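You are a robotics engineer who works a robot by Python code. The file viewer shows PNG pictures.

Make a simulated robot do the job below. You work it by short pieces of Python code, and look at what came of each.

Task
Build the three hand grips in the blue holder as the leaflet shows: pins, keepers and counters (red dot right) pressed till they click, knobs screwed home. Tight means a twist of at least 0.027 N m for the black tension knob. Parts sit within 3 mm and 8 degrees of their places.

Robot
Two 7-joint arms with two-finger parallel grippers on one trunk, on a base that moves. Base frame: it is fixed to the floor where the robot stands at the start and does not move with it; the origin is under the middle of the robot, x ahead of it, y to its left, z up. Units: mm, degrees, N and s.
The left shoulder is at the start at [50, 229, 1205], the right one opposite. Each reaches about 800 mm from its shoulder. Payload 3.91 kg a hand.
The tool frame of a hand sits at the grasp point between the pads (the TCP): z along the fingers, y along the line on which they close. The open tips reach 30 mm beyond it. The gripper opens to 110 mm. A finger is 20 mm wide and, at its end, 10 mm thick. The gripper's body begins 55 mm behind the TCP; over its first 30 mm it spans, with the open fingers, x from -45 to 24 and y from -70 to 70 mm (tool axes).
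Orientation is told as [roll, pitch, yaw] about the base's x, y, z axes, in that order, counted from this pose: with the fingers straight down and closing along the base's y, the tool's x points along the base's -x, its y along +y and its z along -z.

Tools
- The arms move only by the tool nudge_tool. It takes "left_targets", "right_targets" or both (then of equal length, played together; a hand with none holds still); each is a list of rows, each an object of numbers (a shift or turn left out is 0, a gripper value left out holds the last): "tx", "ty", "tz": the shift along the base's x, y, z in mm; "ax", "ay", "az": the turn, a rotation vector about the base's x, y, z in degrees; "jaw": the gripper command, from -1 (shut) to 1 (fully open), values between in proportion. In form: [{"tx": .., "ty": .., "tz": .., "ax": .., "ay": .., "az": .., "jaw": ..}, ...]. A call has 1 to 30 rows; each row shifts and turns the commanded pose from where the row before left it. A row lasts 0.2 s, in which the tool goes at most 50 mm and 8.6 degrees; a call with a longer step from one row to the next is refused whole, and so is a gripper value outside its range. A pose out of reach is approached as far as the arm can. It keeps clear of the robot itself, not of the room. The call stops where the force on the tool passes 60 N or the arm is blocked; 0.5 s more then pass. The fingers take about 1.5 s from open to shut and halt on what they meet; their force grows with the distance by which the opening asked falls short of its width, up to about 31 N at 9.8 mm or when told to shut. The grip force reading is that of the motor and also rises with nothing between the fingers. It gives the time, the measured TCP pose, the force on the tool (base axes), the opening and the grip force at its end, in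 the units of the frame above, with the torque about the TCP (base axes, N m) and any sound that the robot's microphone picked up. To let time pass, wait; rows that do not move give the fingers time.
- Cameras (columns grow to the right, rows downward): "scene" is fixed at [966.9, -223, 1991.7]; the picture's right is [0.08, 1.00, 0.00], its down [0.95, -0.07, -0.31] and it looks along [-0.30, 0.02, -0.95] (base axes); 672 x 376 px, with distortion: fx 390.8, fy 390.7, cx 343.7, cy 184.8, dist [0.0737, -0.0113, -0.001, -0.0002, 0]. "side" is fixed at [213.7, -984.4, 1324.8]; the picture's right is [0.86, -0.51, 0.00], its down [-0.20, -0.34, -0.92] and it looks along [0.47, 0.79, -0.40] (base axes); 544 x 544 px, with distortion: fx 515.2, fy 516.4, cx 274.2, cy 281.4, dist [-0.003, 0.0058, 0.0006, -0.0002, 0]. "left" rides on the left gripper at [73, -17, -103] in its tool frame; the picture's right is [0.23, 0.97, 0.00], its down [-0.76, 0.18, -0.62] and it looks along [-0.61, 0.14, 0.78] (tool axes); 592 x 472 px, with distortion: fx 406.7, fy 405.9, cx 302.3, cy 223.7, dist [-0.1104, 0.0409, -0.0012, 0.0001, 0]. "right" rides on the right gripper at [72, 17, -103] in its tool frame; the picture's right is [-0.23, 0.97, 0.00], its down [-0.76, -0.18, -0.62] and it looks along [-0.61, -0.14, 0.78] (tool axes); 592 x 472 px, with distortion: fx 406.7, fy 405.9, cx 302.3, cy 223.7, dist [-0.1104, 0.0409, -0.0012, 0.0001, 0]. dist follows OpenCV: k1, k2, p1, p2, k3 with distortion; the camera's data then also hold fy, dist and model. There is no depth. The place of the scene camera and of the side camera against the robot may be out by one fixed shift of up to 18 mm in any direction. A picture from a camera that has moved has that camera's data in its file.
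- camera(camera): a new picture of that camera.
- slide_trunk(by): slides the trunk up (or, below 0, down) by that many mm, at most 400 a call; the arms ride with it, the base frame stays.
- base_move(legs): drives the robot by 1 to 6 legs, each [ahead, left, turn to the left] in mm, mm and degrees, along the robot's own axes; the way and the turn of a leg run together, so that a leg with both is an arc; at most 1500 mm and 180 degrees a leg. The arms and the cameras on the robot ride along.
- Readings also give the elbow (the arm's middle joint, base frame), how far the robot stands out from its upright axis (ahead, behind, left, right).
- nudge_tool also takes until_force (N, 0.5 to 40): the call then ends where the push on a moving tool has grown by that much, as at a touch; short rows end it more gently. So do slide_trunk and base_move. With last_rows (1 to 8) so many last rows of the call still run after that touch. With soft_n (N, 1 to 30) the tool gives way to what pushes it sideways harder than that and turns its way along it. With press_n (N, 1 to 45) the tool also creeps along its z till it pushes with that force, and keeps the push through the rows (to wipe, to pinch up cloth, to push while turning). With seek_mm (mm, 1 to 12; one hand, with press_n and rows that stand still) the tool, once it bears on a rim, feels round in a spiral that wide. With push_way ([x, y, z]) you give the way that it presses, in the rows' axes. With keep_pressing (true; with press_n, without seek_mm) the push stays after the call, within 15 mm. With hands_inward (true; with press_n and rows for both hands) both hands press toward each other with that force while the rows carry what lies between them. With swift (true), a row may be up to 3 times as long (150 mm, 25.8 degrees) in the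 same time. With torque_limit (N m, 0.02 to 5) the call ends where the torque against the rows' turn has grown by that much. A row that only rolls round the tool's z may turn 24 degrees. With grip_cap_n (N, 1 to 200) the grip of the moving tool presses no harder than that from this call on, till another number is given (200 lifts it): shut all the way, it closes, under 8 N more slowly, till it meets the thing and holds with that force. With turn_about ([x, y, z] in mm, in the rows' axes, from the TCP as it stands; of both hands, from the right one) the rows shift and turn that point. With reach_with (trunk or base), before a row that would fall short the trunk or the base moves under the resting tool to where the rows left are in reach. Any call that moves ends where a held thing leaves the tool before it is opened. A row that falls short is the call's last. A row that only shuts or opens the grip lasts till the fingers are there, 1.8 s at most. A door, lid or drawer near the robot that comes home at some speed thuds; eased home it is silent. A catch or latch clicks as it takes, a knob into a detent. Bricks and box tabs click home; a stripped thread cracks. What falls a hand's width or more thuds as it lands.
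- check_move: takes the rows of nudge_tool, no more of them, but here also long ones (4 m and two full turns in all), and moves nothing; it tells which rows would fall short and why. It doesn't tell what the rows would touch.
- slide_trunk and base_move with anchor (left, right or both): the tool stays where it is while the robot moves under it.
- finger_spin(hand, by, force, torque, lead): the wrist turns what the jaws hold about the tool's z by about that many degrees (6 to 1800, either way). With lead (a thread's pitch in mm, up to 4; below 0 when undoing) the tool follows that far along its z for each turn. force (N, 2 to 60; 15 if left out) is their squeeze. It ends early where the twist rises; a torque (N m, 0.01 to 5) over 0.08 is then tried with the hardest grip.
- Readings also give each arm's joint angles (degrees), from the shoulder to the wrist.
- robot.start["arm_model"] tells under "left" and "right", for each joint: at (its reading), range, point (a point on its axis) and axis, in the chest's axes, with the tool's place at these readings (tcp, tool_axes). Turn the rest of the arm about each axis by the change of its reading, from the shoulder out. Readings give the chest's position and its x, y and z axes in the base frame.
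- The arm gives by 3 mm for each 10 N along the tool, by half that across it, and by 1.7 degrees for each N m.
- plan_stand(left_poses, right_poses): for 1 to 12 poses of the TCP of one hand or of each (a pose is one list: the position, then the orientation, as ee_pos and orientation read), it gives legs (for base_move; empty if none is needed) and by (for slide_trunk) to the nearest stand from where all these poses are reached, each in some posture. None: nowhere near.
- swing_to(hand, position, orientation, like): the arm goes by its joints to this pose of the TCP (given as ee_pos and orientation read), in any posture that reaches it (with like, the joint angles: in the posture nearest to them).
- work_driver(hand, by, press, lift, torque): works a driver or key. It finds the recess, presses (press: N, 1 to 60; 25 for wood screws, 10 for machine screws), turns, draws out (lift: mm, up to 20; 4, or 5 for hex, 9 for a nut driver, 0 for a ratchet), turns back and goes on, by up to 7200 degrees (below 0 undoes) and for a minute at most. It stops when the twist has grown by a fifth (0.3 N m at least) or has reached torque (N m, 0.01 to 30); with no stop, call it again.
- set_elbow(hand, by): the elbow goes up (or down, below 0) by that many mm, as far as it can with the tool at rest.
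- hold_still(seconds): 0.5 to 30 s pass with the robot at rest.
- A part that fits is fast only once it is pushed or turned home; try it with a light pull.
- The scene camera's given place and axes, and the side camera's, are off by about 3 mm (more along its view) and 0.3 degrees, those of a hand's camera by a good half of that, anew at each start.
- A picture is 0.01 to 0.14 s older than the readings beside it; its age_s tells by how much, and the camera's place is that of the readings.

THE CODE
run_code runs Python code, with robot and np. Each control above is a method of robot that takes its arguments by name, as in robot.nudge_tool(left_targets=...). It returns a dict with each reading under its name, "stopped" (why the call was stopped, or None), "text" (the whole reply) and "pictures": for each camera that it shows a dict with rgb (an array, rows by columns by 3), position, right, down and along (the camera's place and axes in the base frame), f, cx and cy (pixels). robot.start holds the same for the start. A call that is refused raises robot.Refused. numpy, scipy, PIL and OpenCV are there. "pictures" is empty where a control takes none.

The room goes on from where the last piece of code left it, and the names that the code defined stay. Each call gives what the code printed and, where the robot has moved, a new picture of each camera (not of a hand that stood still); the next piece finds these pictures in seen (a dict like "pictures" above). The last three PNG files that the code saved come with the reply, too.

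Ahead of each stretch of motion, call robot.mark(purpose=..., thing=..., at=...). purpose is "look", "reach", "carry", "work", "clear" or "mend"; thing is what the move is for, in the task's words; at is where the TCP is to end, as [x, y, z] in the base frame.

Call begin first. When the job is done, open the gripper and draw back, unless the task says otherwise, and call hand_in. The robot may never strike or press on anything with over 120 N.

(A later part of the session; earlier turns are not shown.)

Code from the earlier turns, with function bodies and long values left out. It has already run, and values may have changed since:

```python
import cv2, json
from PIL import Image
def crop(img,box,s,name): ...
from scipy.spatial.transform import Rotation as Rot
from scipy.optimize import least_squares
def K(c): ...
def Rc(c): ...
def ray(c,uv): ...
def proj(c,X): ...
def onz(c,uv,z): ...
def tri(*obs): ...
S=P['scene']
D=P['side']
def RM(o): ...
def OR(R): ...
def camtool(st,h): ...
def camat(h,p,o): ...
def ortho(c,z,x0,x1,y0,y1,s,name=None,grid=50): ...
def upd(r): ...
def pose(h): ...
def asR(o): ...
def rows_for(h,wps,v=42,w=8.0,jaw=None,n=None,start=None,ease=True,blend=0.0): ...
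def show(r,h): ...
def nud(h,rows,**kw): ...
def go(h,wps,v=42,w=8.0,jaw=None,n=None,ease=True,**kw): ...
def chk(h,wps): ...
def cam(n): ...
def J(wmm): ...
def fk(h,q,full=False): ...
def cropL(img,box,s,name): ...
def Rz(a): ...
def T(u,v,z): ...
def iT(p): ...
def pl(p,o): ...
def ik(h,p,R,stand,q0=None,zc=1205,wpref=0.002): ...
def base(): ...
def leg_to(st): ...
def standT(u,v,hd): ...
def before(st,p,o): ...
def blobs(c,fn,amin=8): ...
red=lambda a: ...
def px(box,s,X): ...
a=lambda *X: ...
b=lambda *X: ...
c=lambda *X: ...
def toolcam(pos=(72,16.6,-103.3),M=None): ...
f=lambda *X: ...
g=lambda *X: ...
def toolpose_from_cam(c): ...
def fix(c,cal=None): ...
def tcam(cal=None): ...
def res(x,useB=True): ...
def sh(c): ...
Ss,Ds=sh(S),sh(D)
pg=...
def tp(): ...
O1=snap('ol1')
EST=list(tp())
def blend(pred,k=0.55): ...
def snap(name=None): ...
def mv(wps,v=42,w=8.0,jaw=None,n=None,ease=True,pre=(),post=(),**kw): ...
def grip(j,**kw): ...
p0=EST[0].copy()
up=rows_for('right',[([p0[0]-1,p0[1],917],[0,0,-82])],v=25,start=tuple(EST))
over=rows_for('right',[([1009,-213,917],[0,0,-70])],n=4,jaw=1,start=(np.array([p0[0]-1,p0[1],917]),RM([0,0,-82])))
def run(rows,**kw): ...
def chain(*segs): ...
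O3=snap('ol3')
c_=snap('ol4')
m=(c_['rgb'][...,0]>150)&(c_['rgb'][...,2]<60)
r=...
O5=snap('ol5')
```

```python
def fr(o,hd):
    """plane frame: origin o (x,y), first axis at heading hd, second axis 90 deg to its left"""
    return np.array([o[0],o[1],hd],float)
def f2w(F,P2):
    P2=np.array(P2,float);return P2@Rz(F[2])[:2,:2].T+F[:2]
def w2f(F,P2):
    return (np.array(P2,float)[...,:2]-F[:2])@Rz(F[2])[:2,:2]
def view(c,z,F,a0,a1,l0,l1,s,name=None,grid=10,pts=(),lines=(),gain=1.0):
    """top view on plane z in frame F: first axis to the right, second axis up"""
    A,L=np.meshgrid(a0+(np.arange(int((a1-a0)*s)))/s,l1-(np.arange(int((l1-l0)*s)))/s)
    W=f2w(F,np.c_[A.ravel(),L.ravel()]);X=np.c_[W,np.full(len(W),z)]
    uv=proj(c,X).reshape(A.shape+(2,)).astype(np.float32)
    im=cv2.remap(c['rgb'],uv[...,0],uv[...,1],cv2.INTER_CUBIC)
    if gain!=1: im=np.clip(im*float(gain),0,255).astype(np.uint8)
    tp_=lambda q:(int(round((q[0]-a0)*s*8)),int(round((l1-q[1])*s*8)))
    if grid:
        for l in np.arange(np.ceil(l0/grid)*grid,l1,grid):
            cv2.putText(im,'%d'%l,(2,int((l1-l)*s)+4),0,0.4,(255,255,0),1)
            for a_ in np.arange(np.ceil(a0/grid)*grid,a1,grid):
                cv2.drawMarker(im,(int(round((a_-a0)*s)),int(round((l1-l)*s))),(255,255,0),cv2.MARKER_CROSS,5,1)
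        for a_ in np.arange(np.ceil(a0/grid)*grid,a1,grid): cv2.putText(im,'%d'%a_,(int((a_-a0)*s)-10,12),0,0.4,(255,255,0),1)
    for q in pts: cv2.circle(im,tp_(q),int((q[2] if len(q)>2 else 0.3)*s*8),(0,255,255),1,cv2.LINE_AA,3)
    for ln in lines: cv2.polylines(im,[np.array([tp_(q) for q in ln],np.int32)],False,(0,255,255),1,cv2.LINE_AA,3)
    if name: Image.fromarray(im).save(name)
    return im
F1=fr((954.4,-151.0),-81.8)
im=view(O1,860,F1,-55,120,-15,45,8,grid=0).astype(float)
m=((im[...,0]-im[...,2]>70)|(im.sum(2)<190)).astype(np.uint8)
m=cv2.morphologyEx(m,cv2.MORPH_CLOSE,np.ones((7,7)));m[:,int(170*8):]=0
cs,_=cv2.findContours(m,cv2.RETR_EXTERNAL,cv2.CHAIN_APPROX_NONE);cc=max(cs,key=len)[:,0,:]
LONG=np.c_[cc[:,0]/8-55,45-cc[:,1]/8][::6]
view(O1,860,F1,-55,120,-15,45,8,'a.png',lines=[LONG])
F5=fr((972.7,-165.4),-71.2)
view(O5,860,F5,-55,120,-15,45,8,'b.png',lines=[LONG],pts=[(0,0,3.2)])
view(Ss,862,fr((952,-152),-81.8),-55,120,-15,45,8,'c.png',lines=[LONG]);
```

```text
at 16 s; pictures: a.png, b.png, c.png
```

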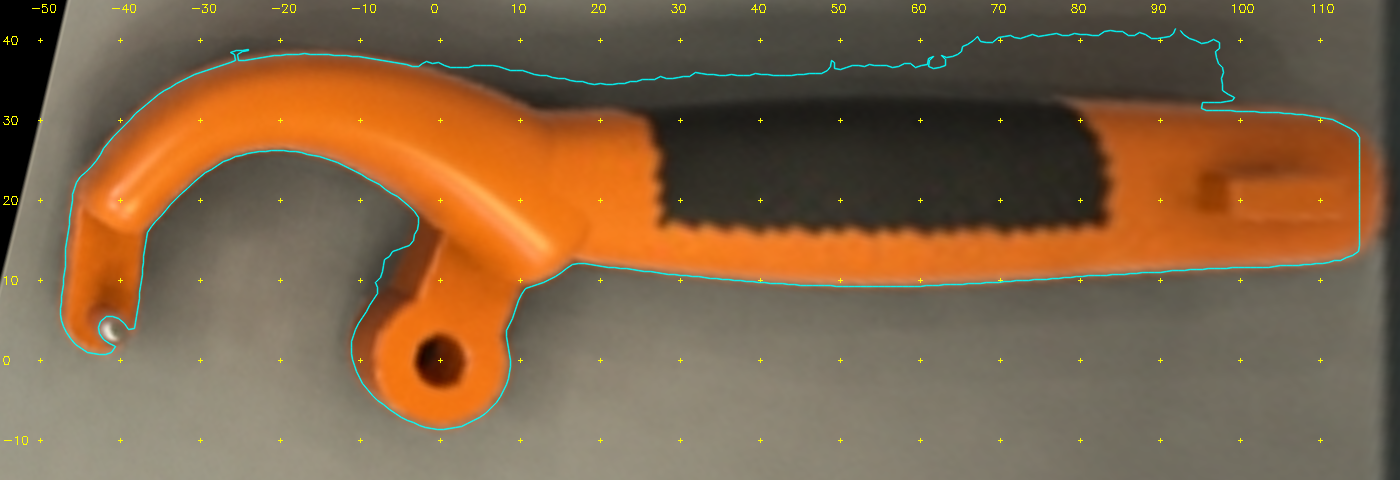

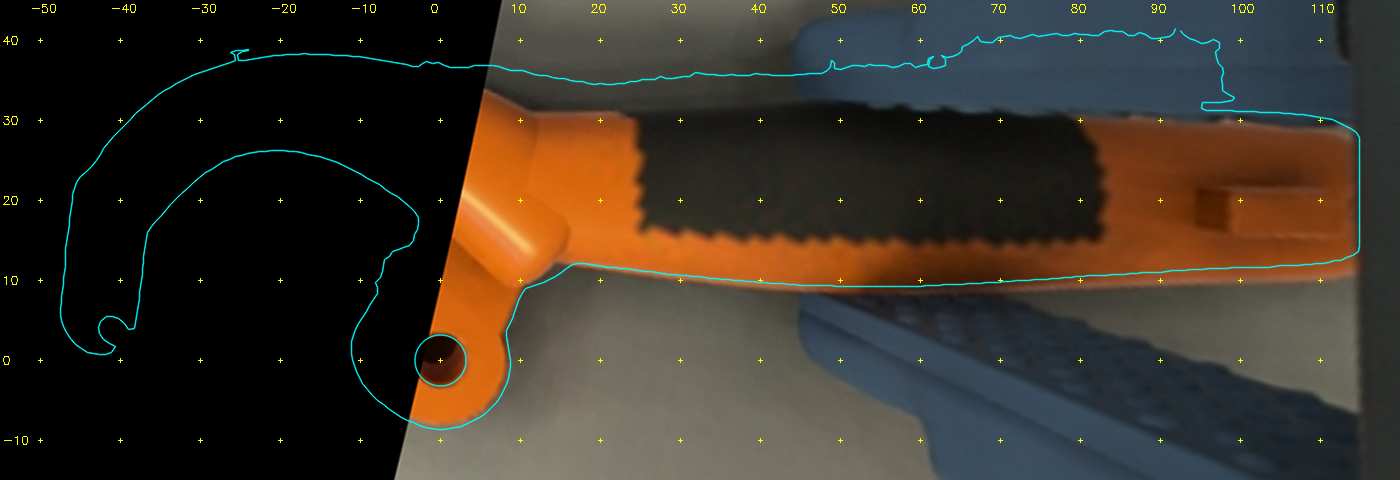

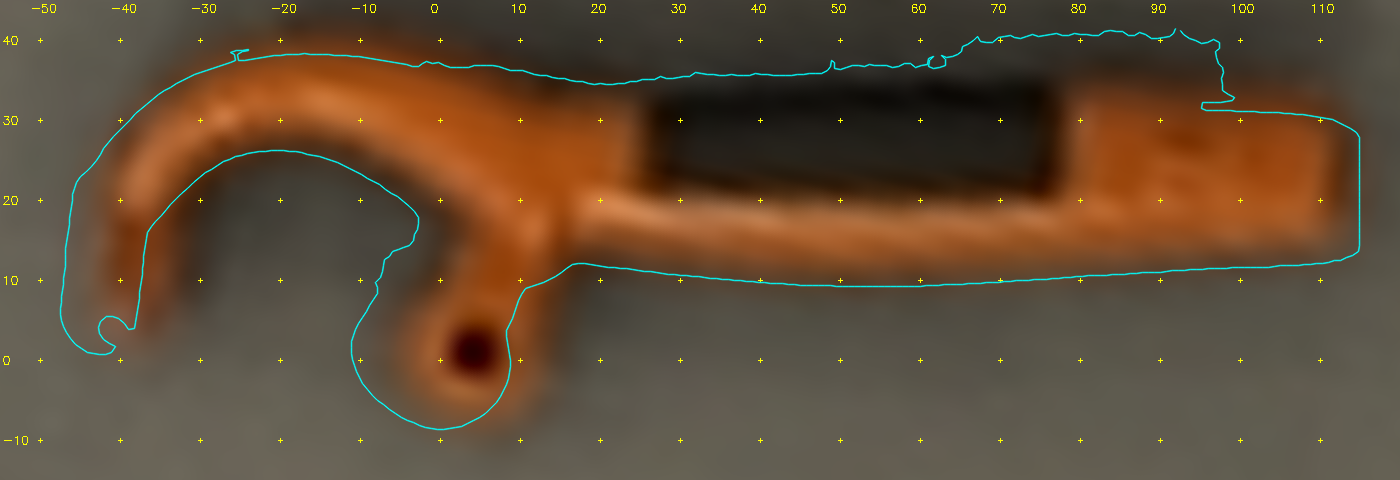

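```python
th=np.radians(np.arange(20,-230,-15))
LONG=np.array([(-47.3,5),(-46,21),(-40,29.3),(-35,33.3),(-28,36.5),(-18,38),(-8,37.3),(0,35.7),(6,33.7),(12,31.2),(20,31.3),(30,31.5),(45,32.3),(60,32.6),(75,32.2),(90,31.3),(104,30.3),(108,26),(108,16),(104,11.8),(90,11.2),(70,9.8),(55,9.3),(40,9.8),(30,10.6),(17,12),(10.5,9)]+[(8.3*np.cos(t),8.3*np.sin(t)) for t in th]+[(-3,7.7),(0.5,16),(-3,18.5),(-11,23.7),(-20,26.3),(-29,24),(-36.7,16),(-38.5,4),(-42.5,0.8),(-47.3,5)])
F5=fr((972.7,-165.4),-72.2)
def inhand(F,z0=850):
    p,R=EST;yaw=OR(R)[2]
    return dict(off=w2f(F,p),dyaw=yaw-F[2],dz=p[2]-z0,tilt=OR(R)[:2])
def place(ih,F,z0):
    q=f2w(F,ih['off']);return np.array([q[0],q[1],z0+ih['dz']]),[0,0,F[2]+ih['dyaw']]
IH=inhand(F5);print(IH)
robot.mark(purpose='carry',thing='long orange handle',at=[718,190,919])
p0=EST[0]
chk('right',[([1000,-205,925],[0,0,-71]),([900,0,985],[0,0,-75]),([785,250,985],[0,0,-78]),([718,187,950],[0,0,-78]),([718,187,918],[0,0,-78])])
r=mv([([p0[0]-8,p0[1]+8,925],[0,0,-70]),([930,-60,985],[0,0,-73]),([785,250,985],[0,0,-78])])
A0=snap('oh0')
cropL(A0['rgb'],(0,0,400,330),3.5,'a.png')
```

```text
{'off': array([56.38, 21.88]), 'dyaw': np.float64(2.1703060803109366), 'dz': np.float64(34.44685065969179), 'tilt': array([-0.31, -0.06])}
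every row is in reach
right t 19.7 pos [785.5, 251.5, 984.1] ori [0.2, 0.1, -77.9] F [0.1, -0.5, -0.1] M [0.0, -0.01, -0.01] w 22.9 gf 30.8 stop None
    right joints allow a turn about the tool's z of: [200.0, -150.0]
    est [785.22 250.84 984.66] [  0.07   0.01 -77.96] err [ 0.22  0.84 -0.34] q [74.9, 2.5, -75.2, 78.0, -108.1, 100.0, -17.7]
at 20 s; pictures: scene, right, side, a.png
```

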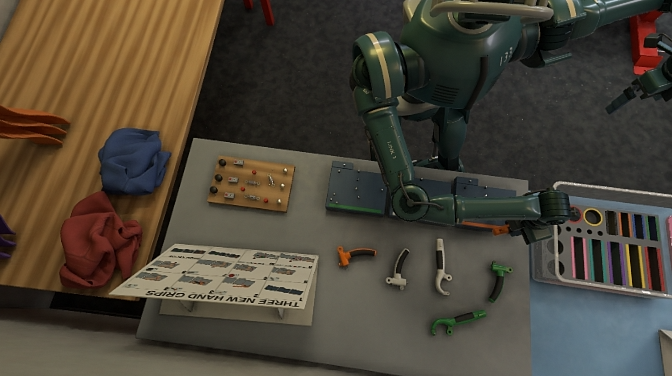

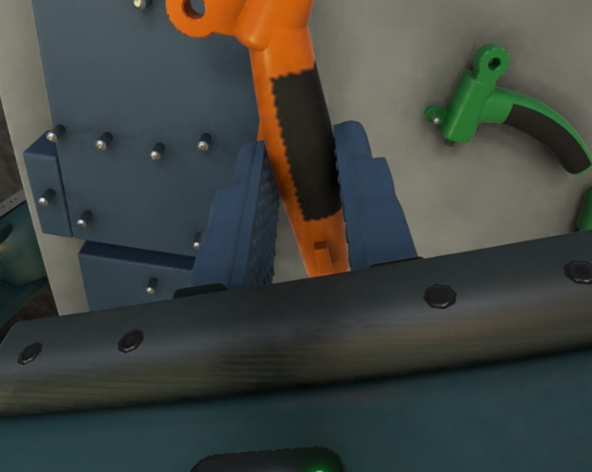

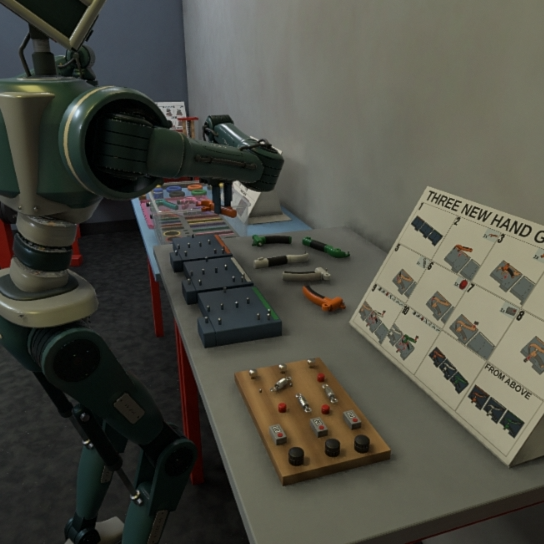

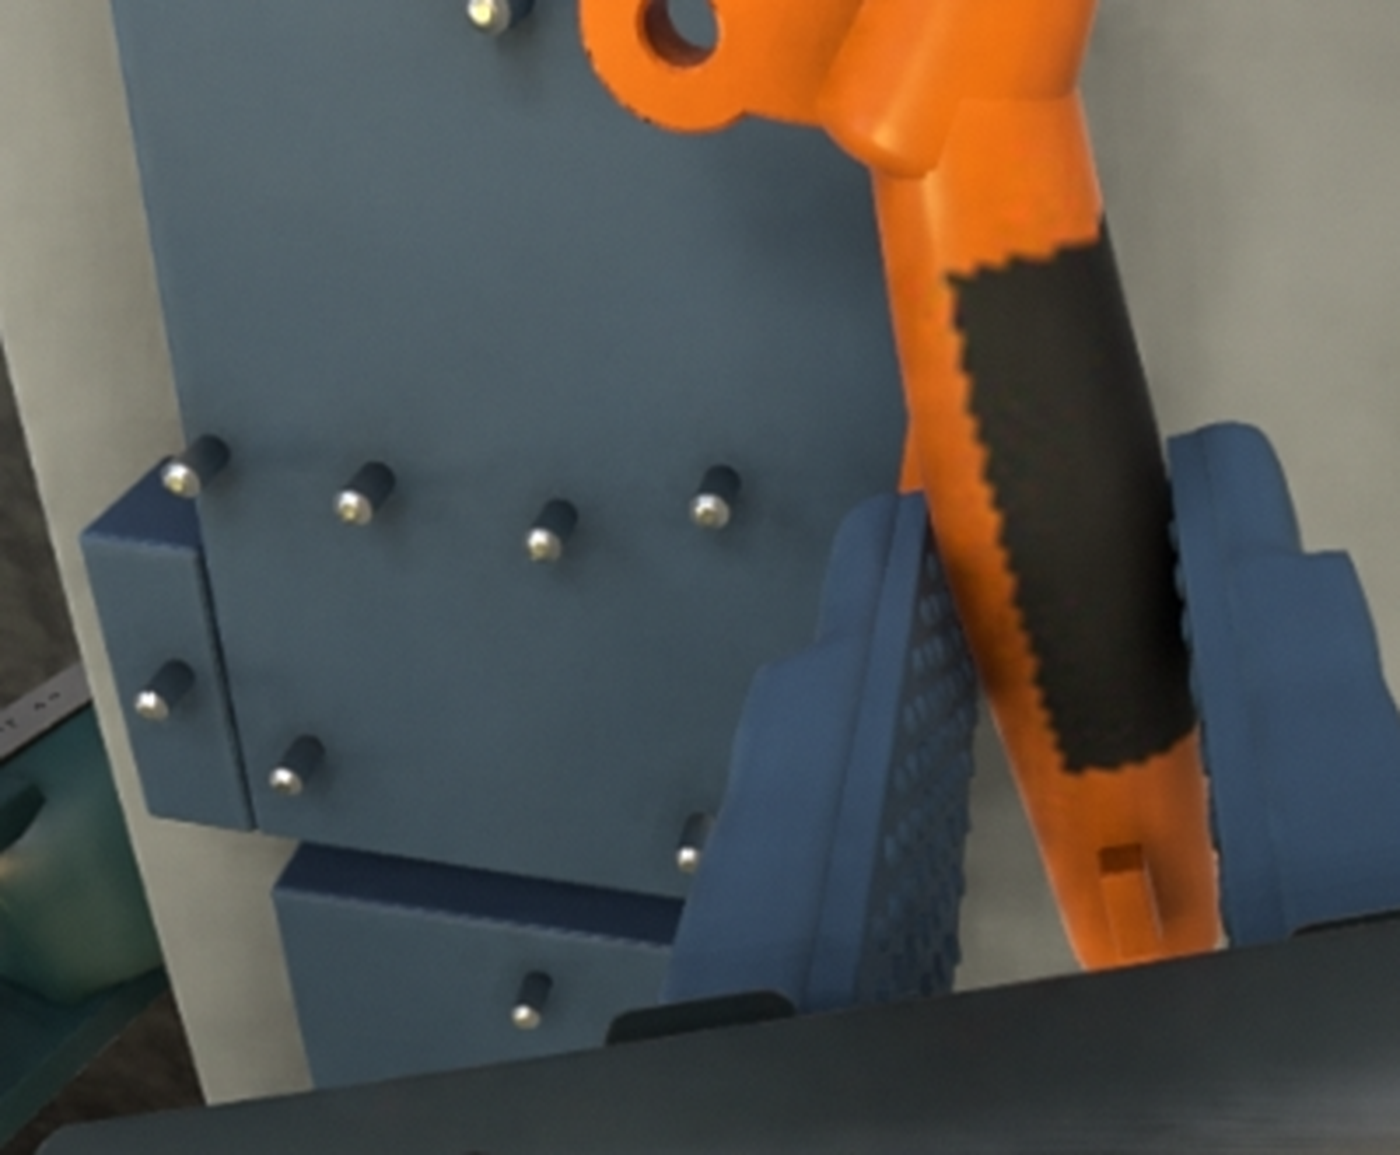

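```python
z35=lambda *X:px((0,0),3.5,X)
pA0={'hook':(489,13),'snN':(182,479),'snF':(353,508),'lnN':(544,543),'lnF':(710,510),'seN':(152,704),'seF':(286,779),'leN':(692,856)}
PG={}
for k,v in pA0.items():
    X,e=tri((A0,z35(*v)),(Ds,g(*pg[k][1])));PG[k]=onz(A0,z35(*v),893)[:2];print(k,X,PG[k])
# scene: relative places of the end pegs
FO=fr((690,245),-12.1-90)
im=view(Ss,893,fr((680,210),-102.1),-100,100,-80,80,6,'a.png',pts=[w2f(fr((680,210),-102.1),PG[k]) for k in PG],gain=1.8)
view(A0,893,fr((680,210),-102.1),-100,100,-80,80,6,'b.png');
```

```text
hook [710.73 295.18 891.02] [713.8  294.53]
snN [645.66 232.33 891.74] [648.92 232.37]
snF [671.57 226.99 892.6 ] [674.81 226.34]
lnN [700.96 219.91 892.7 ] [703.66 219.18]
lnF [728.28 224.93 892.86] [730.74 224.01]
seN [622.59 190.78 892.74] [626.12 190.47]
seF [641.22 173.59 892.33] [644.63 173.56]
leN [713.07 154.51 892.25] [715.43 154.22]
at 20 s; pictures: a.png, b.png
```

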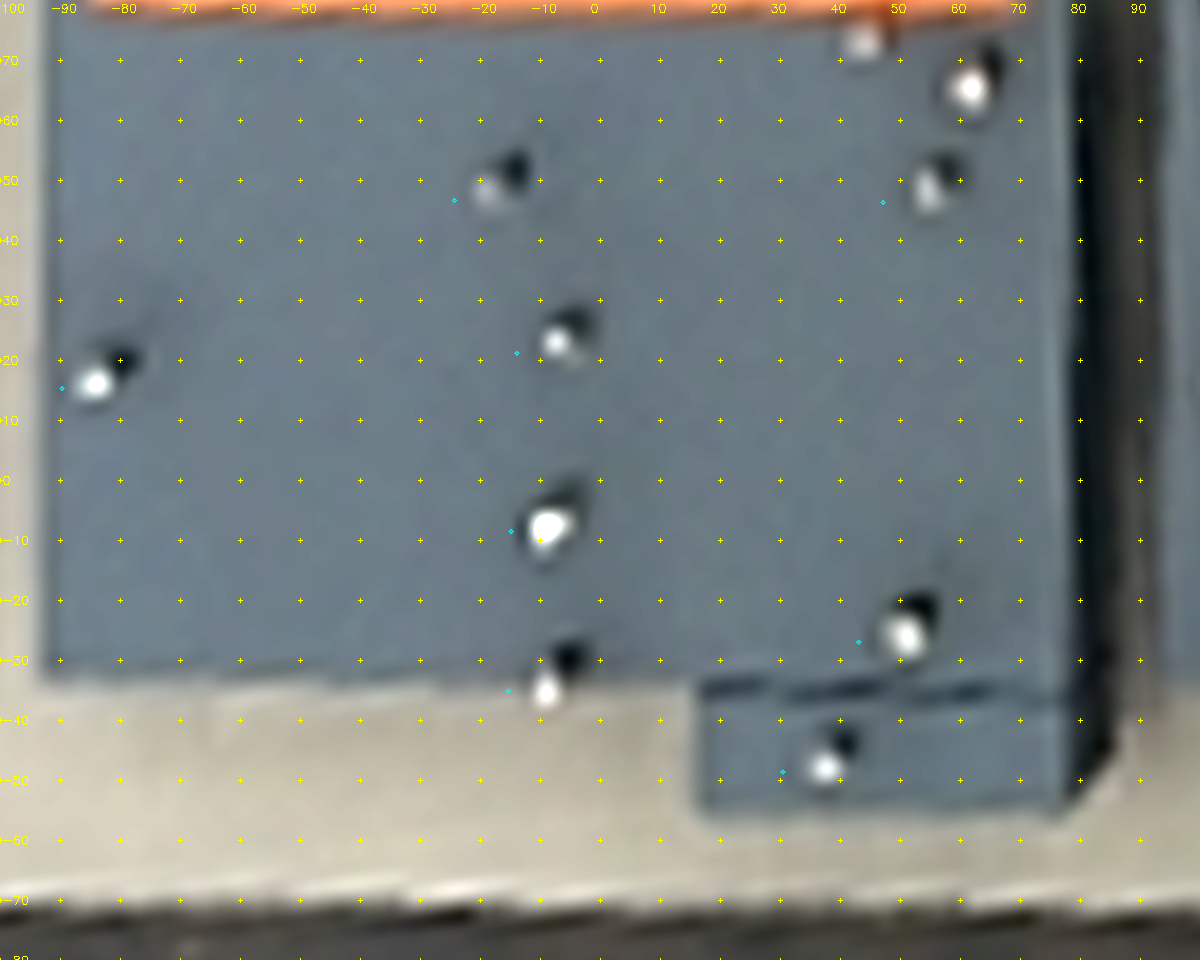

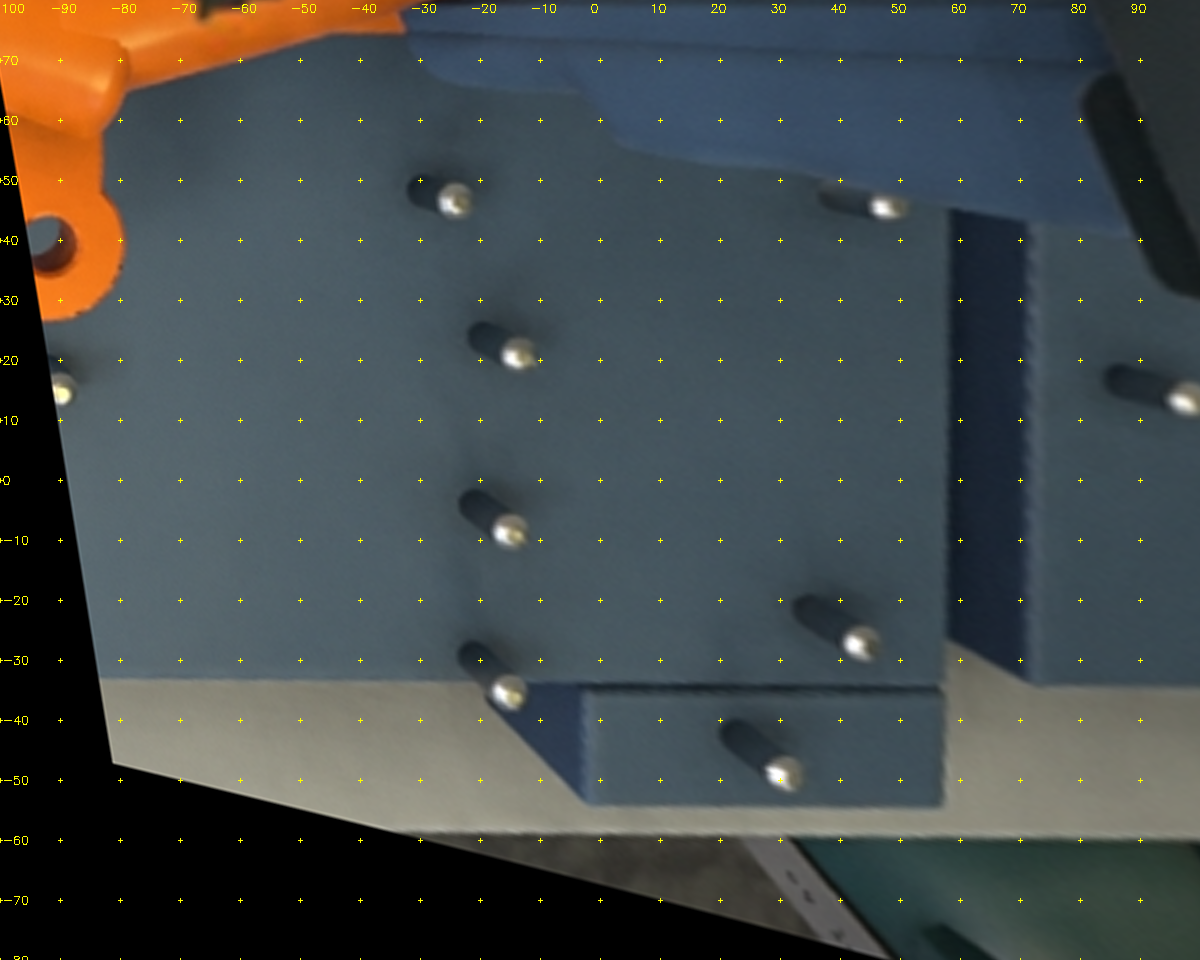

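```python
from scipy.spatial import cKDTree
def dens(Pl,step=0.1):
    out=[]
    for p,q in zip(Pl[:-1],Pl[1:]):
        n=max(int(np.linalg.norm(q-p)/step),1);out+=list(p+(q-p)*np.arange(n)[:,None]/n)
    return np.array(out)
def fit_pegs(model,pegs,F0):
    tr=cKDTree(dens(model));pegs=np.array(pegs)
    s=least_squares(lambda x:tr.query(w2f(x[:3],pegs))[0]-x[3],np.r_[F0,3.7],diff_step=None,x_scale=1,method='trf',jac='3-point')
    return s.x[:3],s.x[3],s.fun
def pegs_at(z):
    PG={k:onz(A0,z35(*v),z)[:2] for k,v in pA0.items()}
    Fs=fr((0,0),-102.1)
    PG['leE']=PG['leN']+f2w(Fs,(6.6,16.8));PG['leF']=PG['leN']+f2w(Fs,(-11.0,24.3))
    return PG
for z in(893,890,887):
    PG=pegs_at(z)
    F,gp,e=fit_pegs(LONG,[PG[k] for k in('hook','lnN','lnF','leN','leF','leE')],[690,248,-80]);print(z,F,gp,e)
PG=pegs_at(890);FOL,gp,e=fit_pegs(LONG,[PG[k] for k in('hook','lnN','lnF','leN','leF','leE')],[690,248,-80])
print({k:w2f(FOL,v) for k,v in PG.items()})
pp,oo=place(IH,FOL,880);print(pp,oo)
r=mv([([pp[0]+12,pp[1]+8,960],oo),([pp[0],pp[1],938],oo)],v=35)
A1=snap('oh1')
cropL(A1['rgb'],(0,0,400,330),3.5,'a.png')
```

```text
893 [689.95 249.02 -79.34] 3.06482121182335 [-0.87 -0.57  0.78  0.97  0.3  -0.61]
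890 [689.66 247.13 -79.98] 3.298951594952382 [-0.58 -0.2   0.46  0.57  0.25 -0.5 ]
887 [689.14 245.51 -80.48] 3.636303691795701 [-0.14 -0.06  0.1   0.15  0.07 -0.12]
{'hook': array([-42.23,  30.85]), 'snN': array([  8.46, -45.01]), 'snF': array([ 19.07, -20.19]), 'lnN': array([31.33,  7.39]), 'lnF': array([31.28, 35.33]), 'seN': array([ 46.33, -75.22]), 'seF': array([ 66.52, -59.7 ]), 'leN': array([98.36,  7.68]), 'leE': array([110.8 ,  20.76]), 'leF': array([97.32, 34.34])}
[721.02 195.41 914.45] [0, 0, np.float64(-77.80878785511702)]
right t 20.8 pos [720.6, 194.0, 937.3] ori [0.2, 0.2, -77.9] F [-0.4, -0.2, -0.8] M [-0.02, 0.0, 0.01] w 22.9 gf 30.7 stop None
    right joints allow a turn about the tool's z of: [180.0, -170.0]
    est [720.97 194.65 937.77] [  0.06   0.06 -77.85] err [-0.05 -0.76 -0.23] q [69.3, 13.9, -81.4, 100.8, -109.3, 96.7, -5.5]
at 21 s; pictures: scene, right, side, a.png
```

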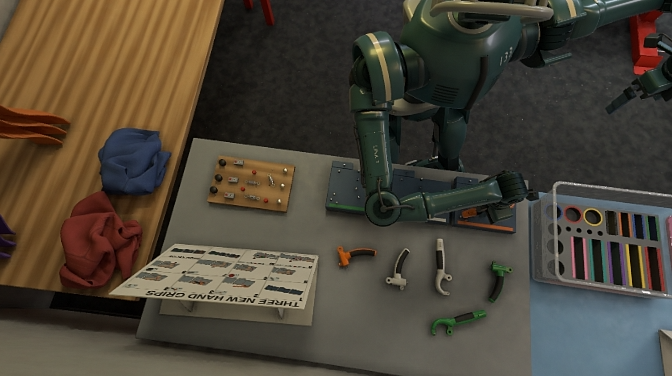

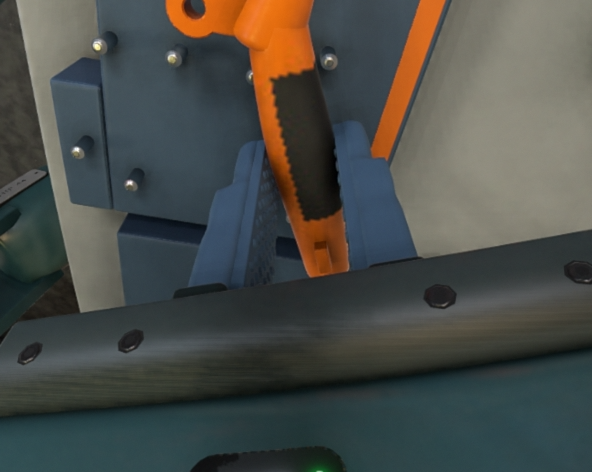

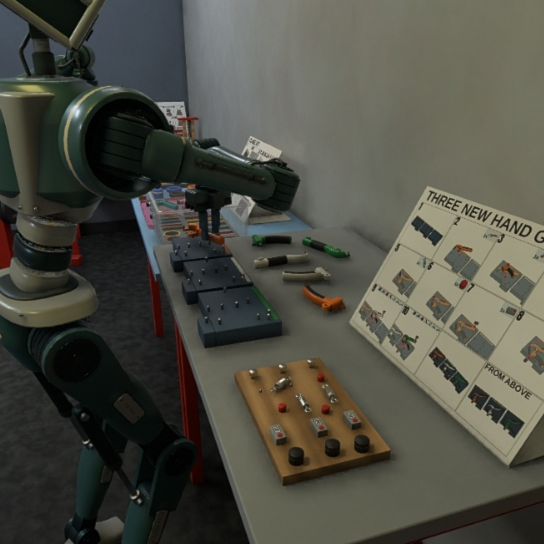

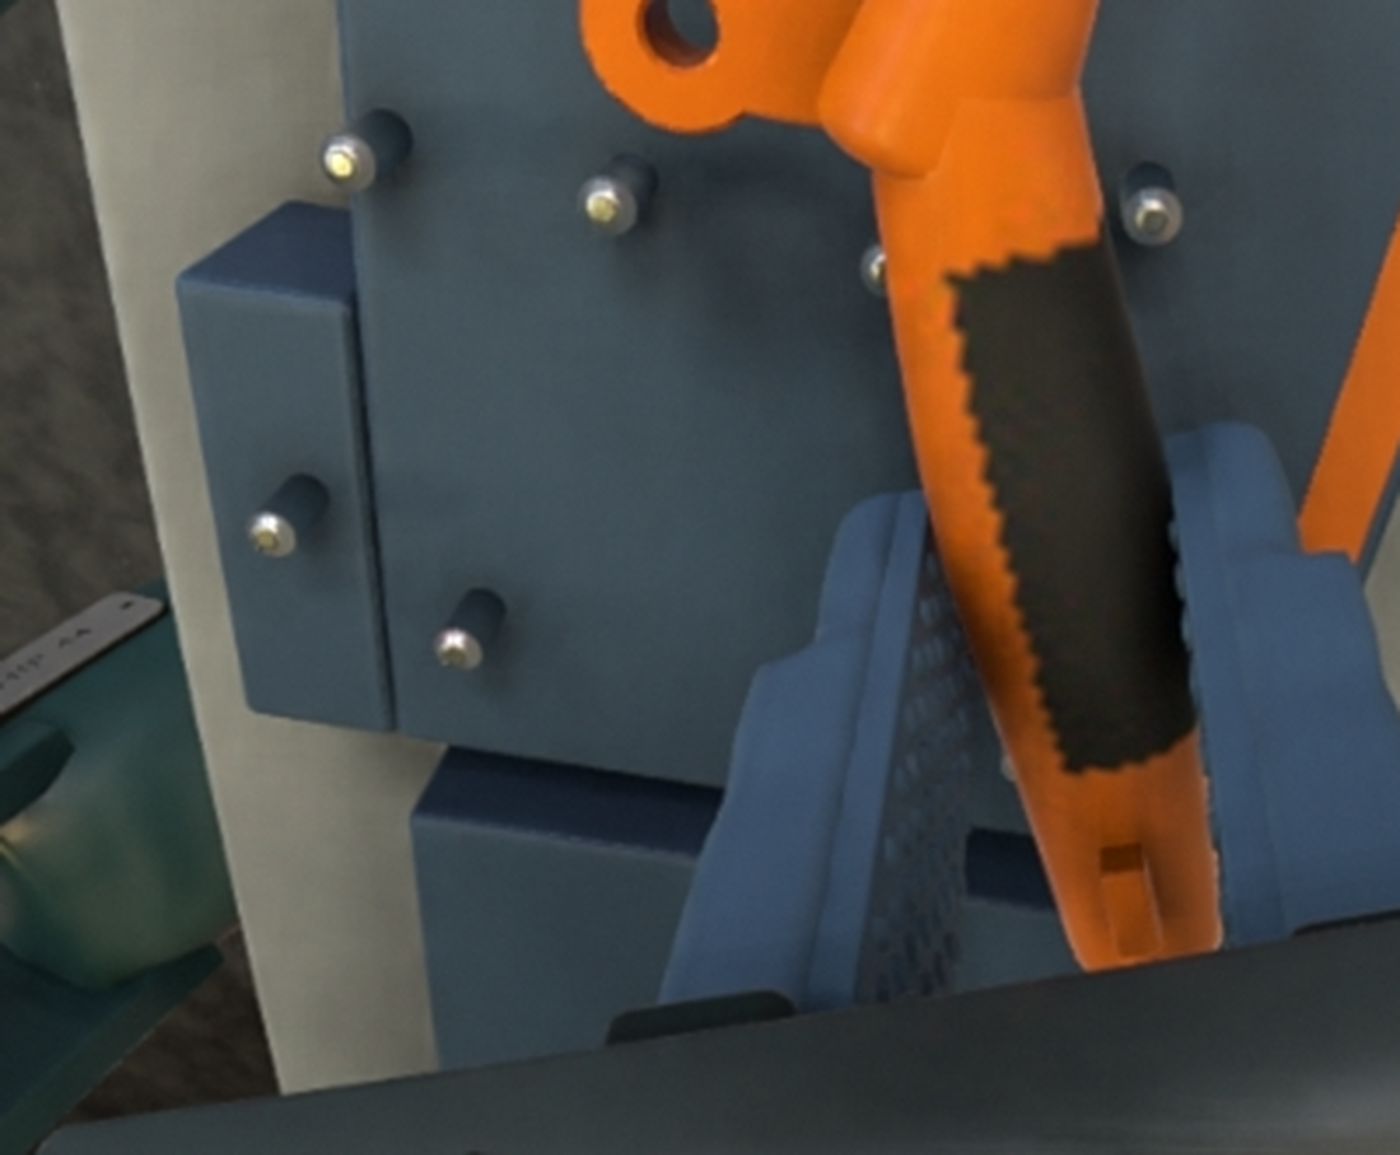

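```python
pA1={'snN':(347,161),'snF':(607,206),'lnN':(888,270),'lnF':(1152,215),'seN':(271,536),'seF':(458,649)}
for k,v in pA1.items(): print(k,*tri((A0,z35(*pA0[k])),(A1,z35(*v))))
print('tabcorner',*tri((A0,z35(81,536)),(A1,z35(177,282))))
print('tabcorner2',*tri((A0,z35(151,815)),(A1,z35(250,709))))
print('tabbottom',*tri((A0,z35(165,458)),(A1,z35(288,201))))
print('white corner',*tri((A0,z35(274,890)),(A1,z35(411,820))))
```

```text
snN [648.73 232.28 892.76] [array([-0.1, -0. ]), array([0.1, 0.1])]
snF [674.83 226.58 893.22] [array([-0.3, -0.2]), array([0.4, 0.3])]
lnN [702.59 218.14 890.72] [array([-0.3, -0.3]), array([0.4, 0.5])]
lnF [730.21 223.52 891.55] [array([-0.3, -0.4]), array([0.4, 0.7])]
seN [625.06 189.53 891.67] [array([0.1, 0. ]), array([-0.1, -0.1])]
seF [644.75 173.71 893.18] [array([-0., -0.]), array([0., 0.])]
tabcorner [619.   217.54 881.98] [array([0.1, 0. ]), array([-0.1, -0.1])]
tabcorner2 [608.73 160.03 885.89] [array([-0.2, -0.2]), array([0.3, 0.3])]
tabbottom [620.77 218.9  855.27] [array([0.1, 0. ]), array([-0.1, -0.1])]
white corner [622.63 135.97 881.03] [array([-0.1, -0.2]), array([0.1, 0.2])]
at 21 s; pictures: none, as the robot has not moved
```

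```python
PG=pegs_at(892)
dd=np.array([onz(A1,z35(*v),892)[:2]-PG[k] for k,v in pA1.items()]);print(dd)
PG={k:v+dd.mean(0) for k,v in PG.items()}
FOL,gp,e=fit_pegs(LONG,[PG[k] for k in('hook','lnN','lnF','leN','leF','leE')],[690,248,-80]);print(FOL,gp,e)
pp,oo=place(IH,FOL,881);print(pp,oo)
r=run(chain(([([pp[0],pp[1],931],oo)],dict(n=1)),([([pp[0],pp[1],913.5],oo)],dict(n=6,ease=False))),until_force=5)
A2=snap('oh2')
cropL(A2['rgb'],(0,0,400,330),3.5,'a.png')
```

```text
[[ 0.11  0.21]
 [ 0.09  0.53]
 [-0.6   0.1 ]
 [-0.42  0.4 ]
 [-0.   -0.11]
 [ 0.23  0.19]]
[689.69 248.62 -79.5 ] 3.1527131116542177 [-0.77 -0.5   0.7   0.85  0.26 -0.54]
[721.47 197.17 915.45] [0, 0, np.float64(-77.33304887094407)]
right t 23.1 pos [720.4, 196.0, 916.1] ori [0.1, 0.1, -77.4] F [-0.9, 0.3, 0.7] M [-0.02, 0.01, 0.0] w 22.9 gf 31.0 stop stopped in row 7 (right hand): the force on the tool changed by as much as was asked; the commanded pose now lies on the row's line, as far along as the tool got
    right joints allow a turn about the tool's z of: [190.0, -170.0] | stopped in row 7 (right hand): the force on the tool changed by as much as was asked; the commanded pose now lies on the row's line, as far along as the tool got
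    est [720.48 197.   915.54] [  0.05   0.02 -77.35] err [-0.99 -0.17  2.04] q [67.6, 13.4, -83.2, 99.2, -111.4, 94.5, -6.6]
at 23 s; pictures: scene, right, side, a.png
```

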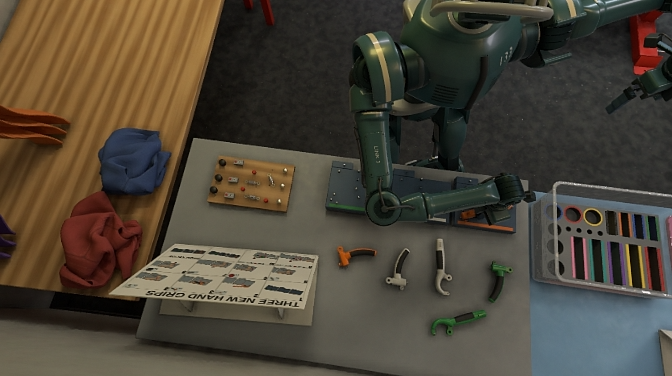

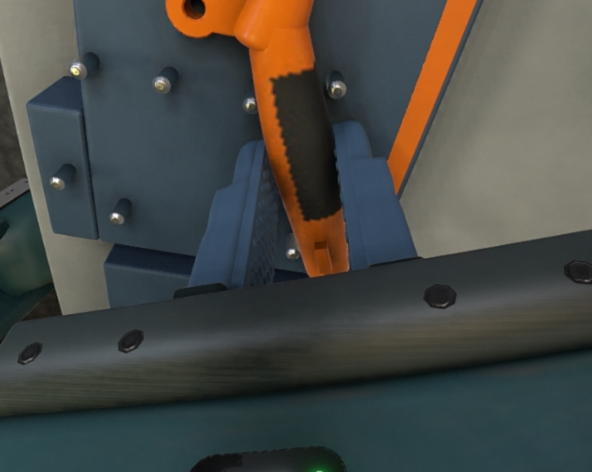

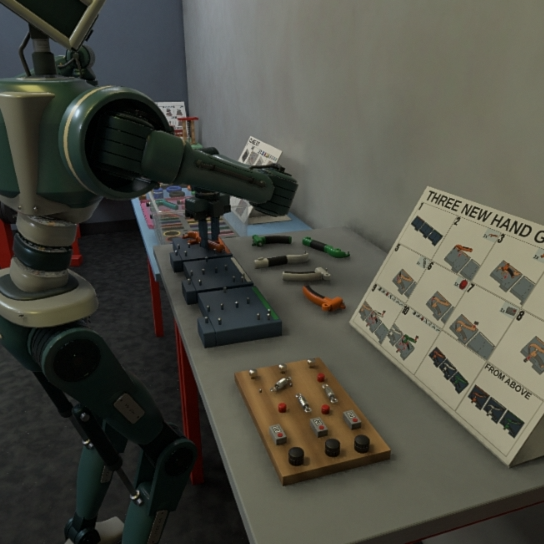

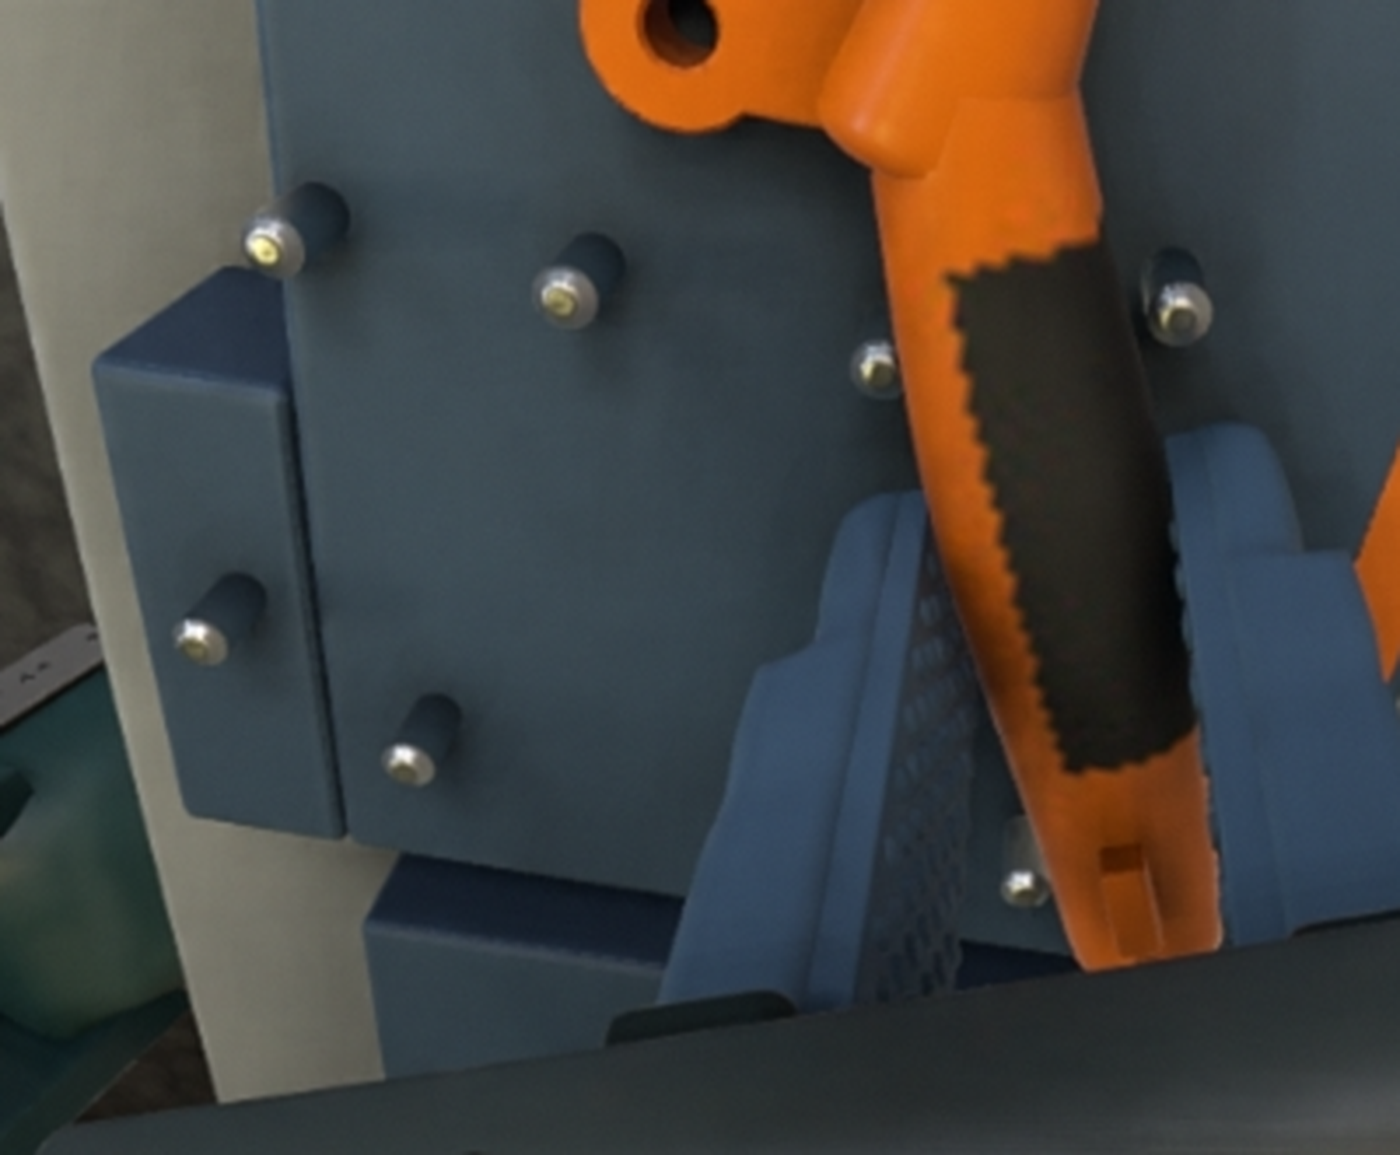

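```python
SH=np.array([-0.5,7.5,9.5]);Ss,Ds=sh(S),sh(D)
robot.mark(purpose='clear',thing='long orange handle',at=[721,197,955])
r=grip(J(40))
p0=EST[0].copy()
A3=snap('oh3')
chk('right',[([p0[0],p0[1],955],[0,0,-80]),([760,60,990],[0,0,-170]),([812,-205,975],[0,0,-265]),([812,-170,884],[0,0,-268])])
robot.mark(purpose='reach',thing='short orange handle',at=[812,-170,884])
r=mv([([p0[0],p0[1],950],[0,0,-77.5]),([745,130,985],[0,0,-130])],jaw=J(50))
A4=snap('oh4')
r=mv([([785,-40,985],[0,0,-205]),([812,-200,965],[0,0,-268])])
A5=snap('os0')
cropL(A4['rgb'],(0,0,592,330),2.5,'a.png')
cropL(A5['rgb'],(100,0,500,300),3.5,'b.png')
```

```text
right t 23.8 pos [720.5, 195.9, 916.0] ori [0.1, 0.1, -77.4] F [0.1, -0.6, 0.0] M [0.0, 0.01, 0.02] w 39.9 gf 0.1 stop None
    right joints allow a turn about the tool's z of: [190.0, -170.0]
every row is in reach
right t 26.0 pos [742.9, 128.7, 985.2] ori [0.0, 0.2, -130.1] F [0.1, -0.5, 0.5] M [0.0, 0.0, 0.03] w 49.9 gf 0.1 stop None
    right joints allow a turn about the tool's z of: [130.0, -210.0]
    est [744.11 129.58 985.21] [  -0.01    0.11 -130.07] err [-0.89 -0.42  0.21] q [75.4, 26.0, -78.8, 109.4, -101.1, 98.4, 43.7]
right t 30.3 pos [813.4, -200.1, 966.8] ori [-0.2, 0.0, 92.1] F [-1.3, -1.3, -0.3] M [-0.02, 0.01, -0.06] w 49.9 gf 0.1 stop None
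    right joints allow a turn about the tool's z of: [40.0, -300.0]
    est [ 812.18 -200.15  966.13] [-0.1  -0.03 92.01] err [ 0.18 -0.15  1.13] q [60.2, 78.8, -65.2, 110.6, -96.8, 87.7, 131.2]
at 30 s; pictures: scene, right, side, a.png, b.png
```

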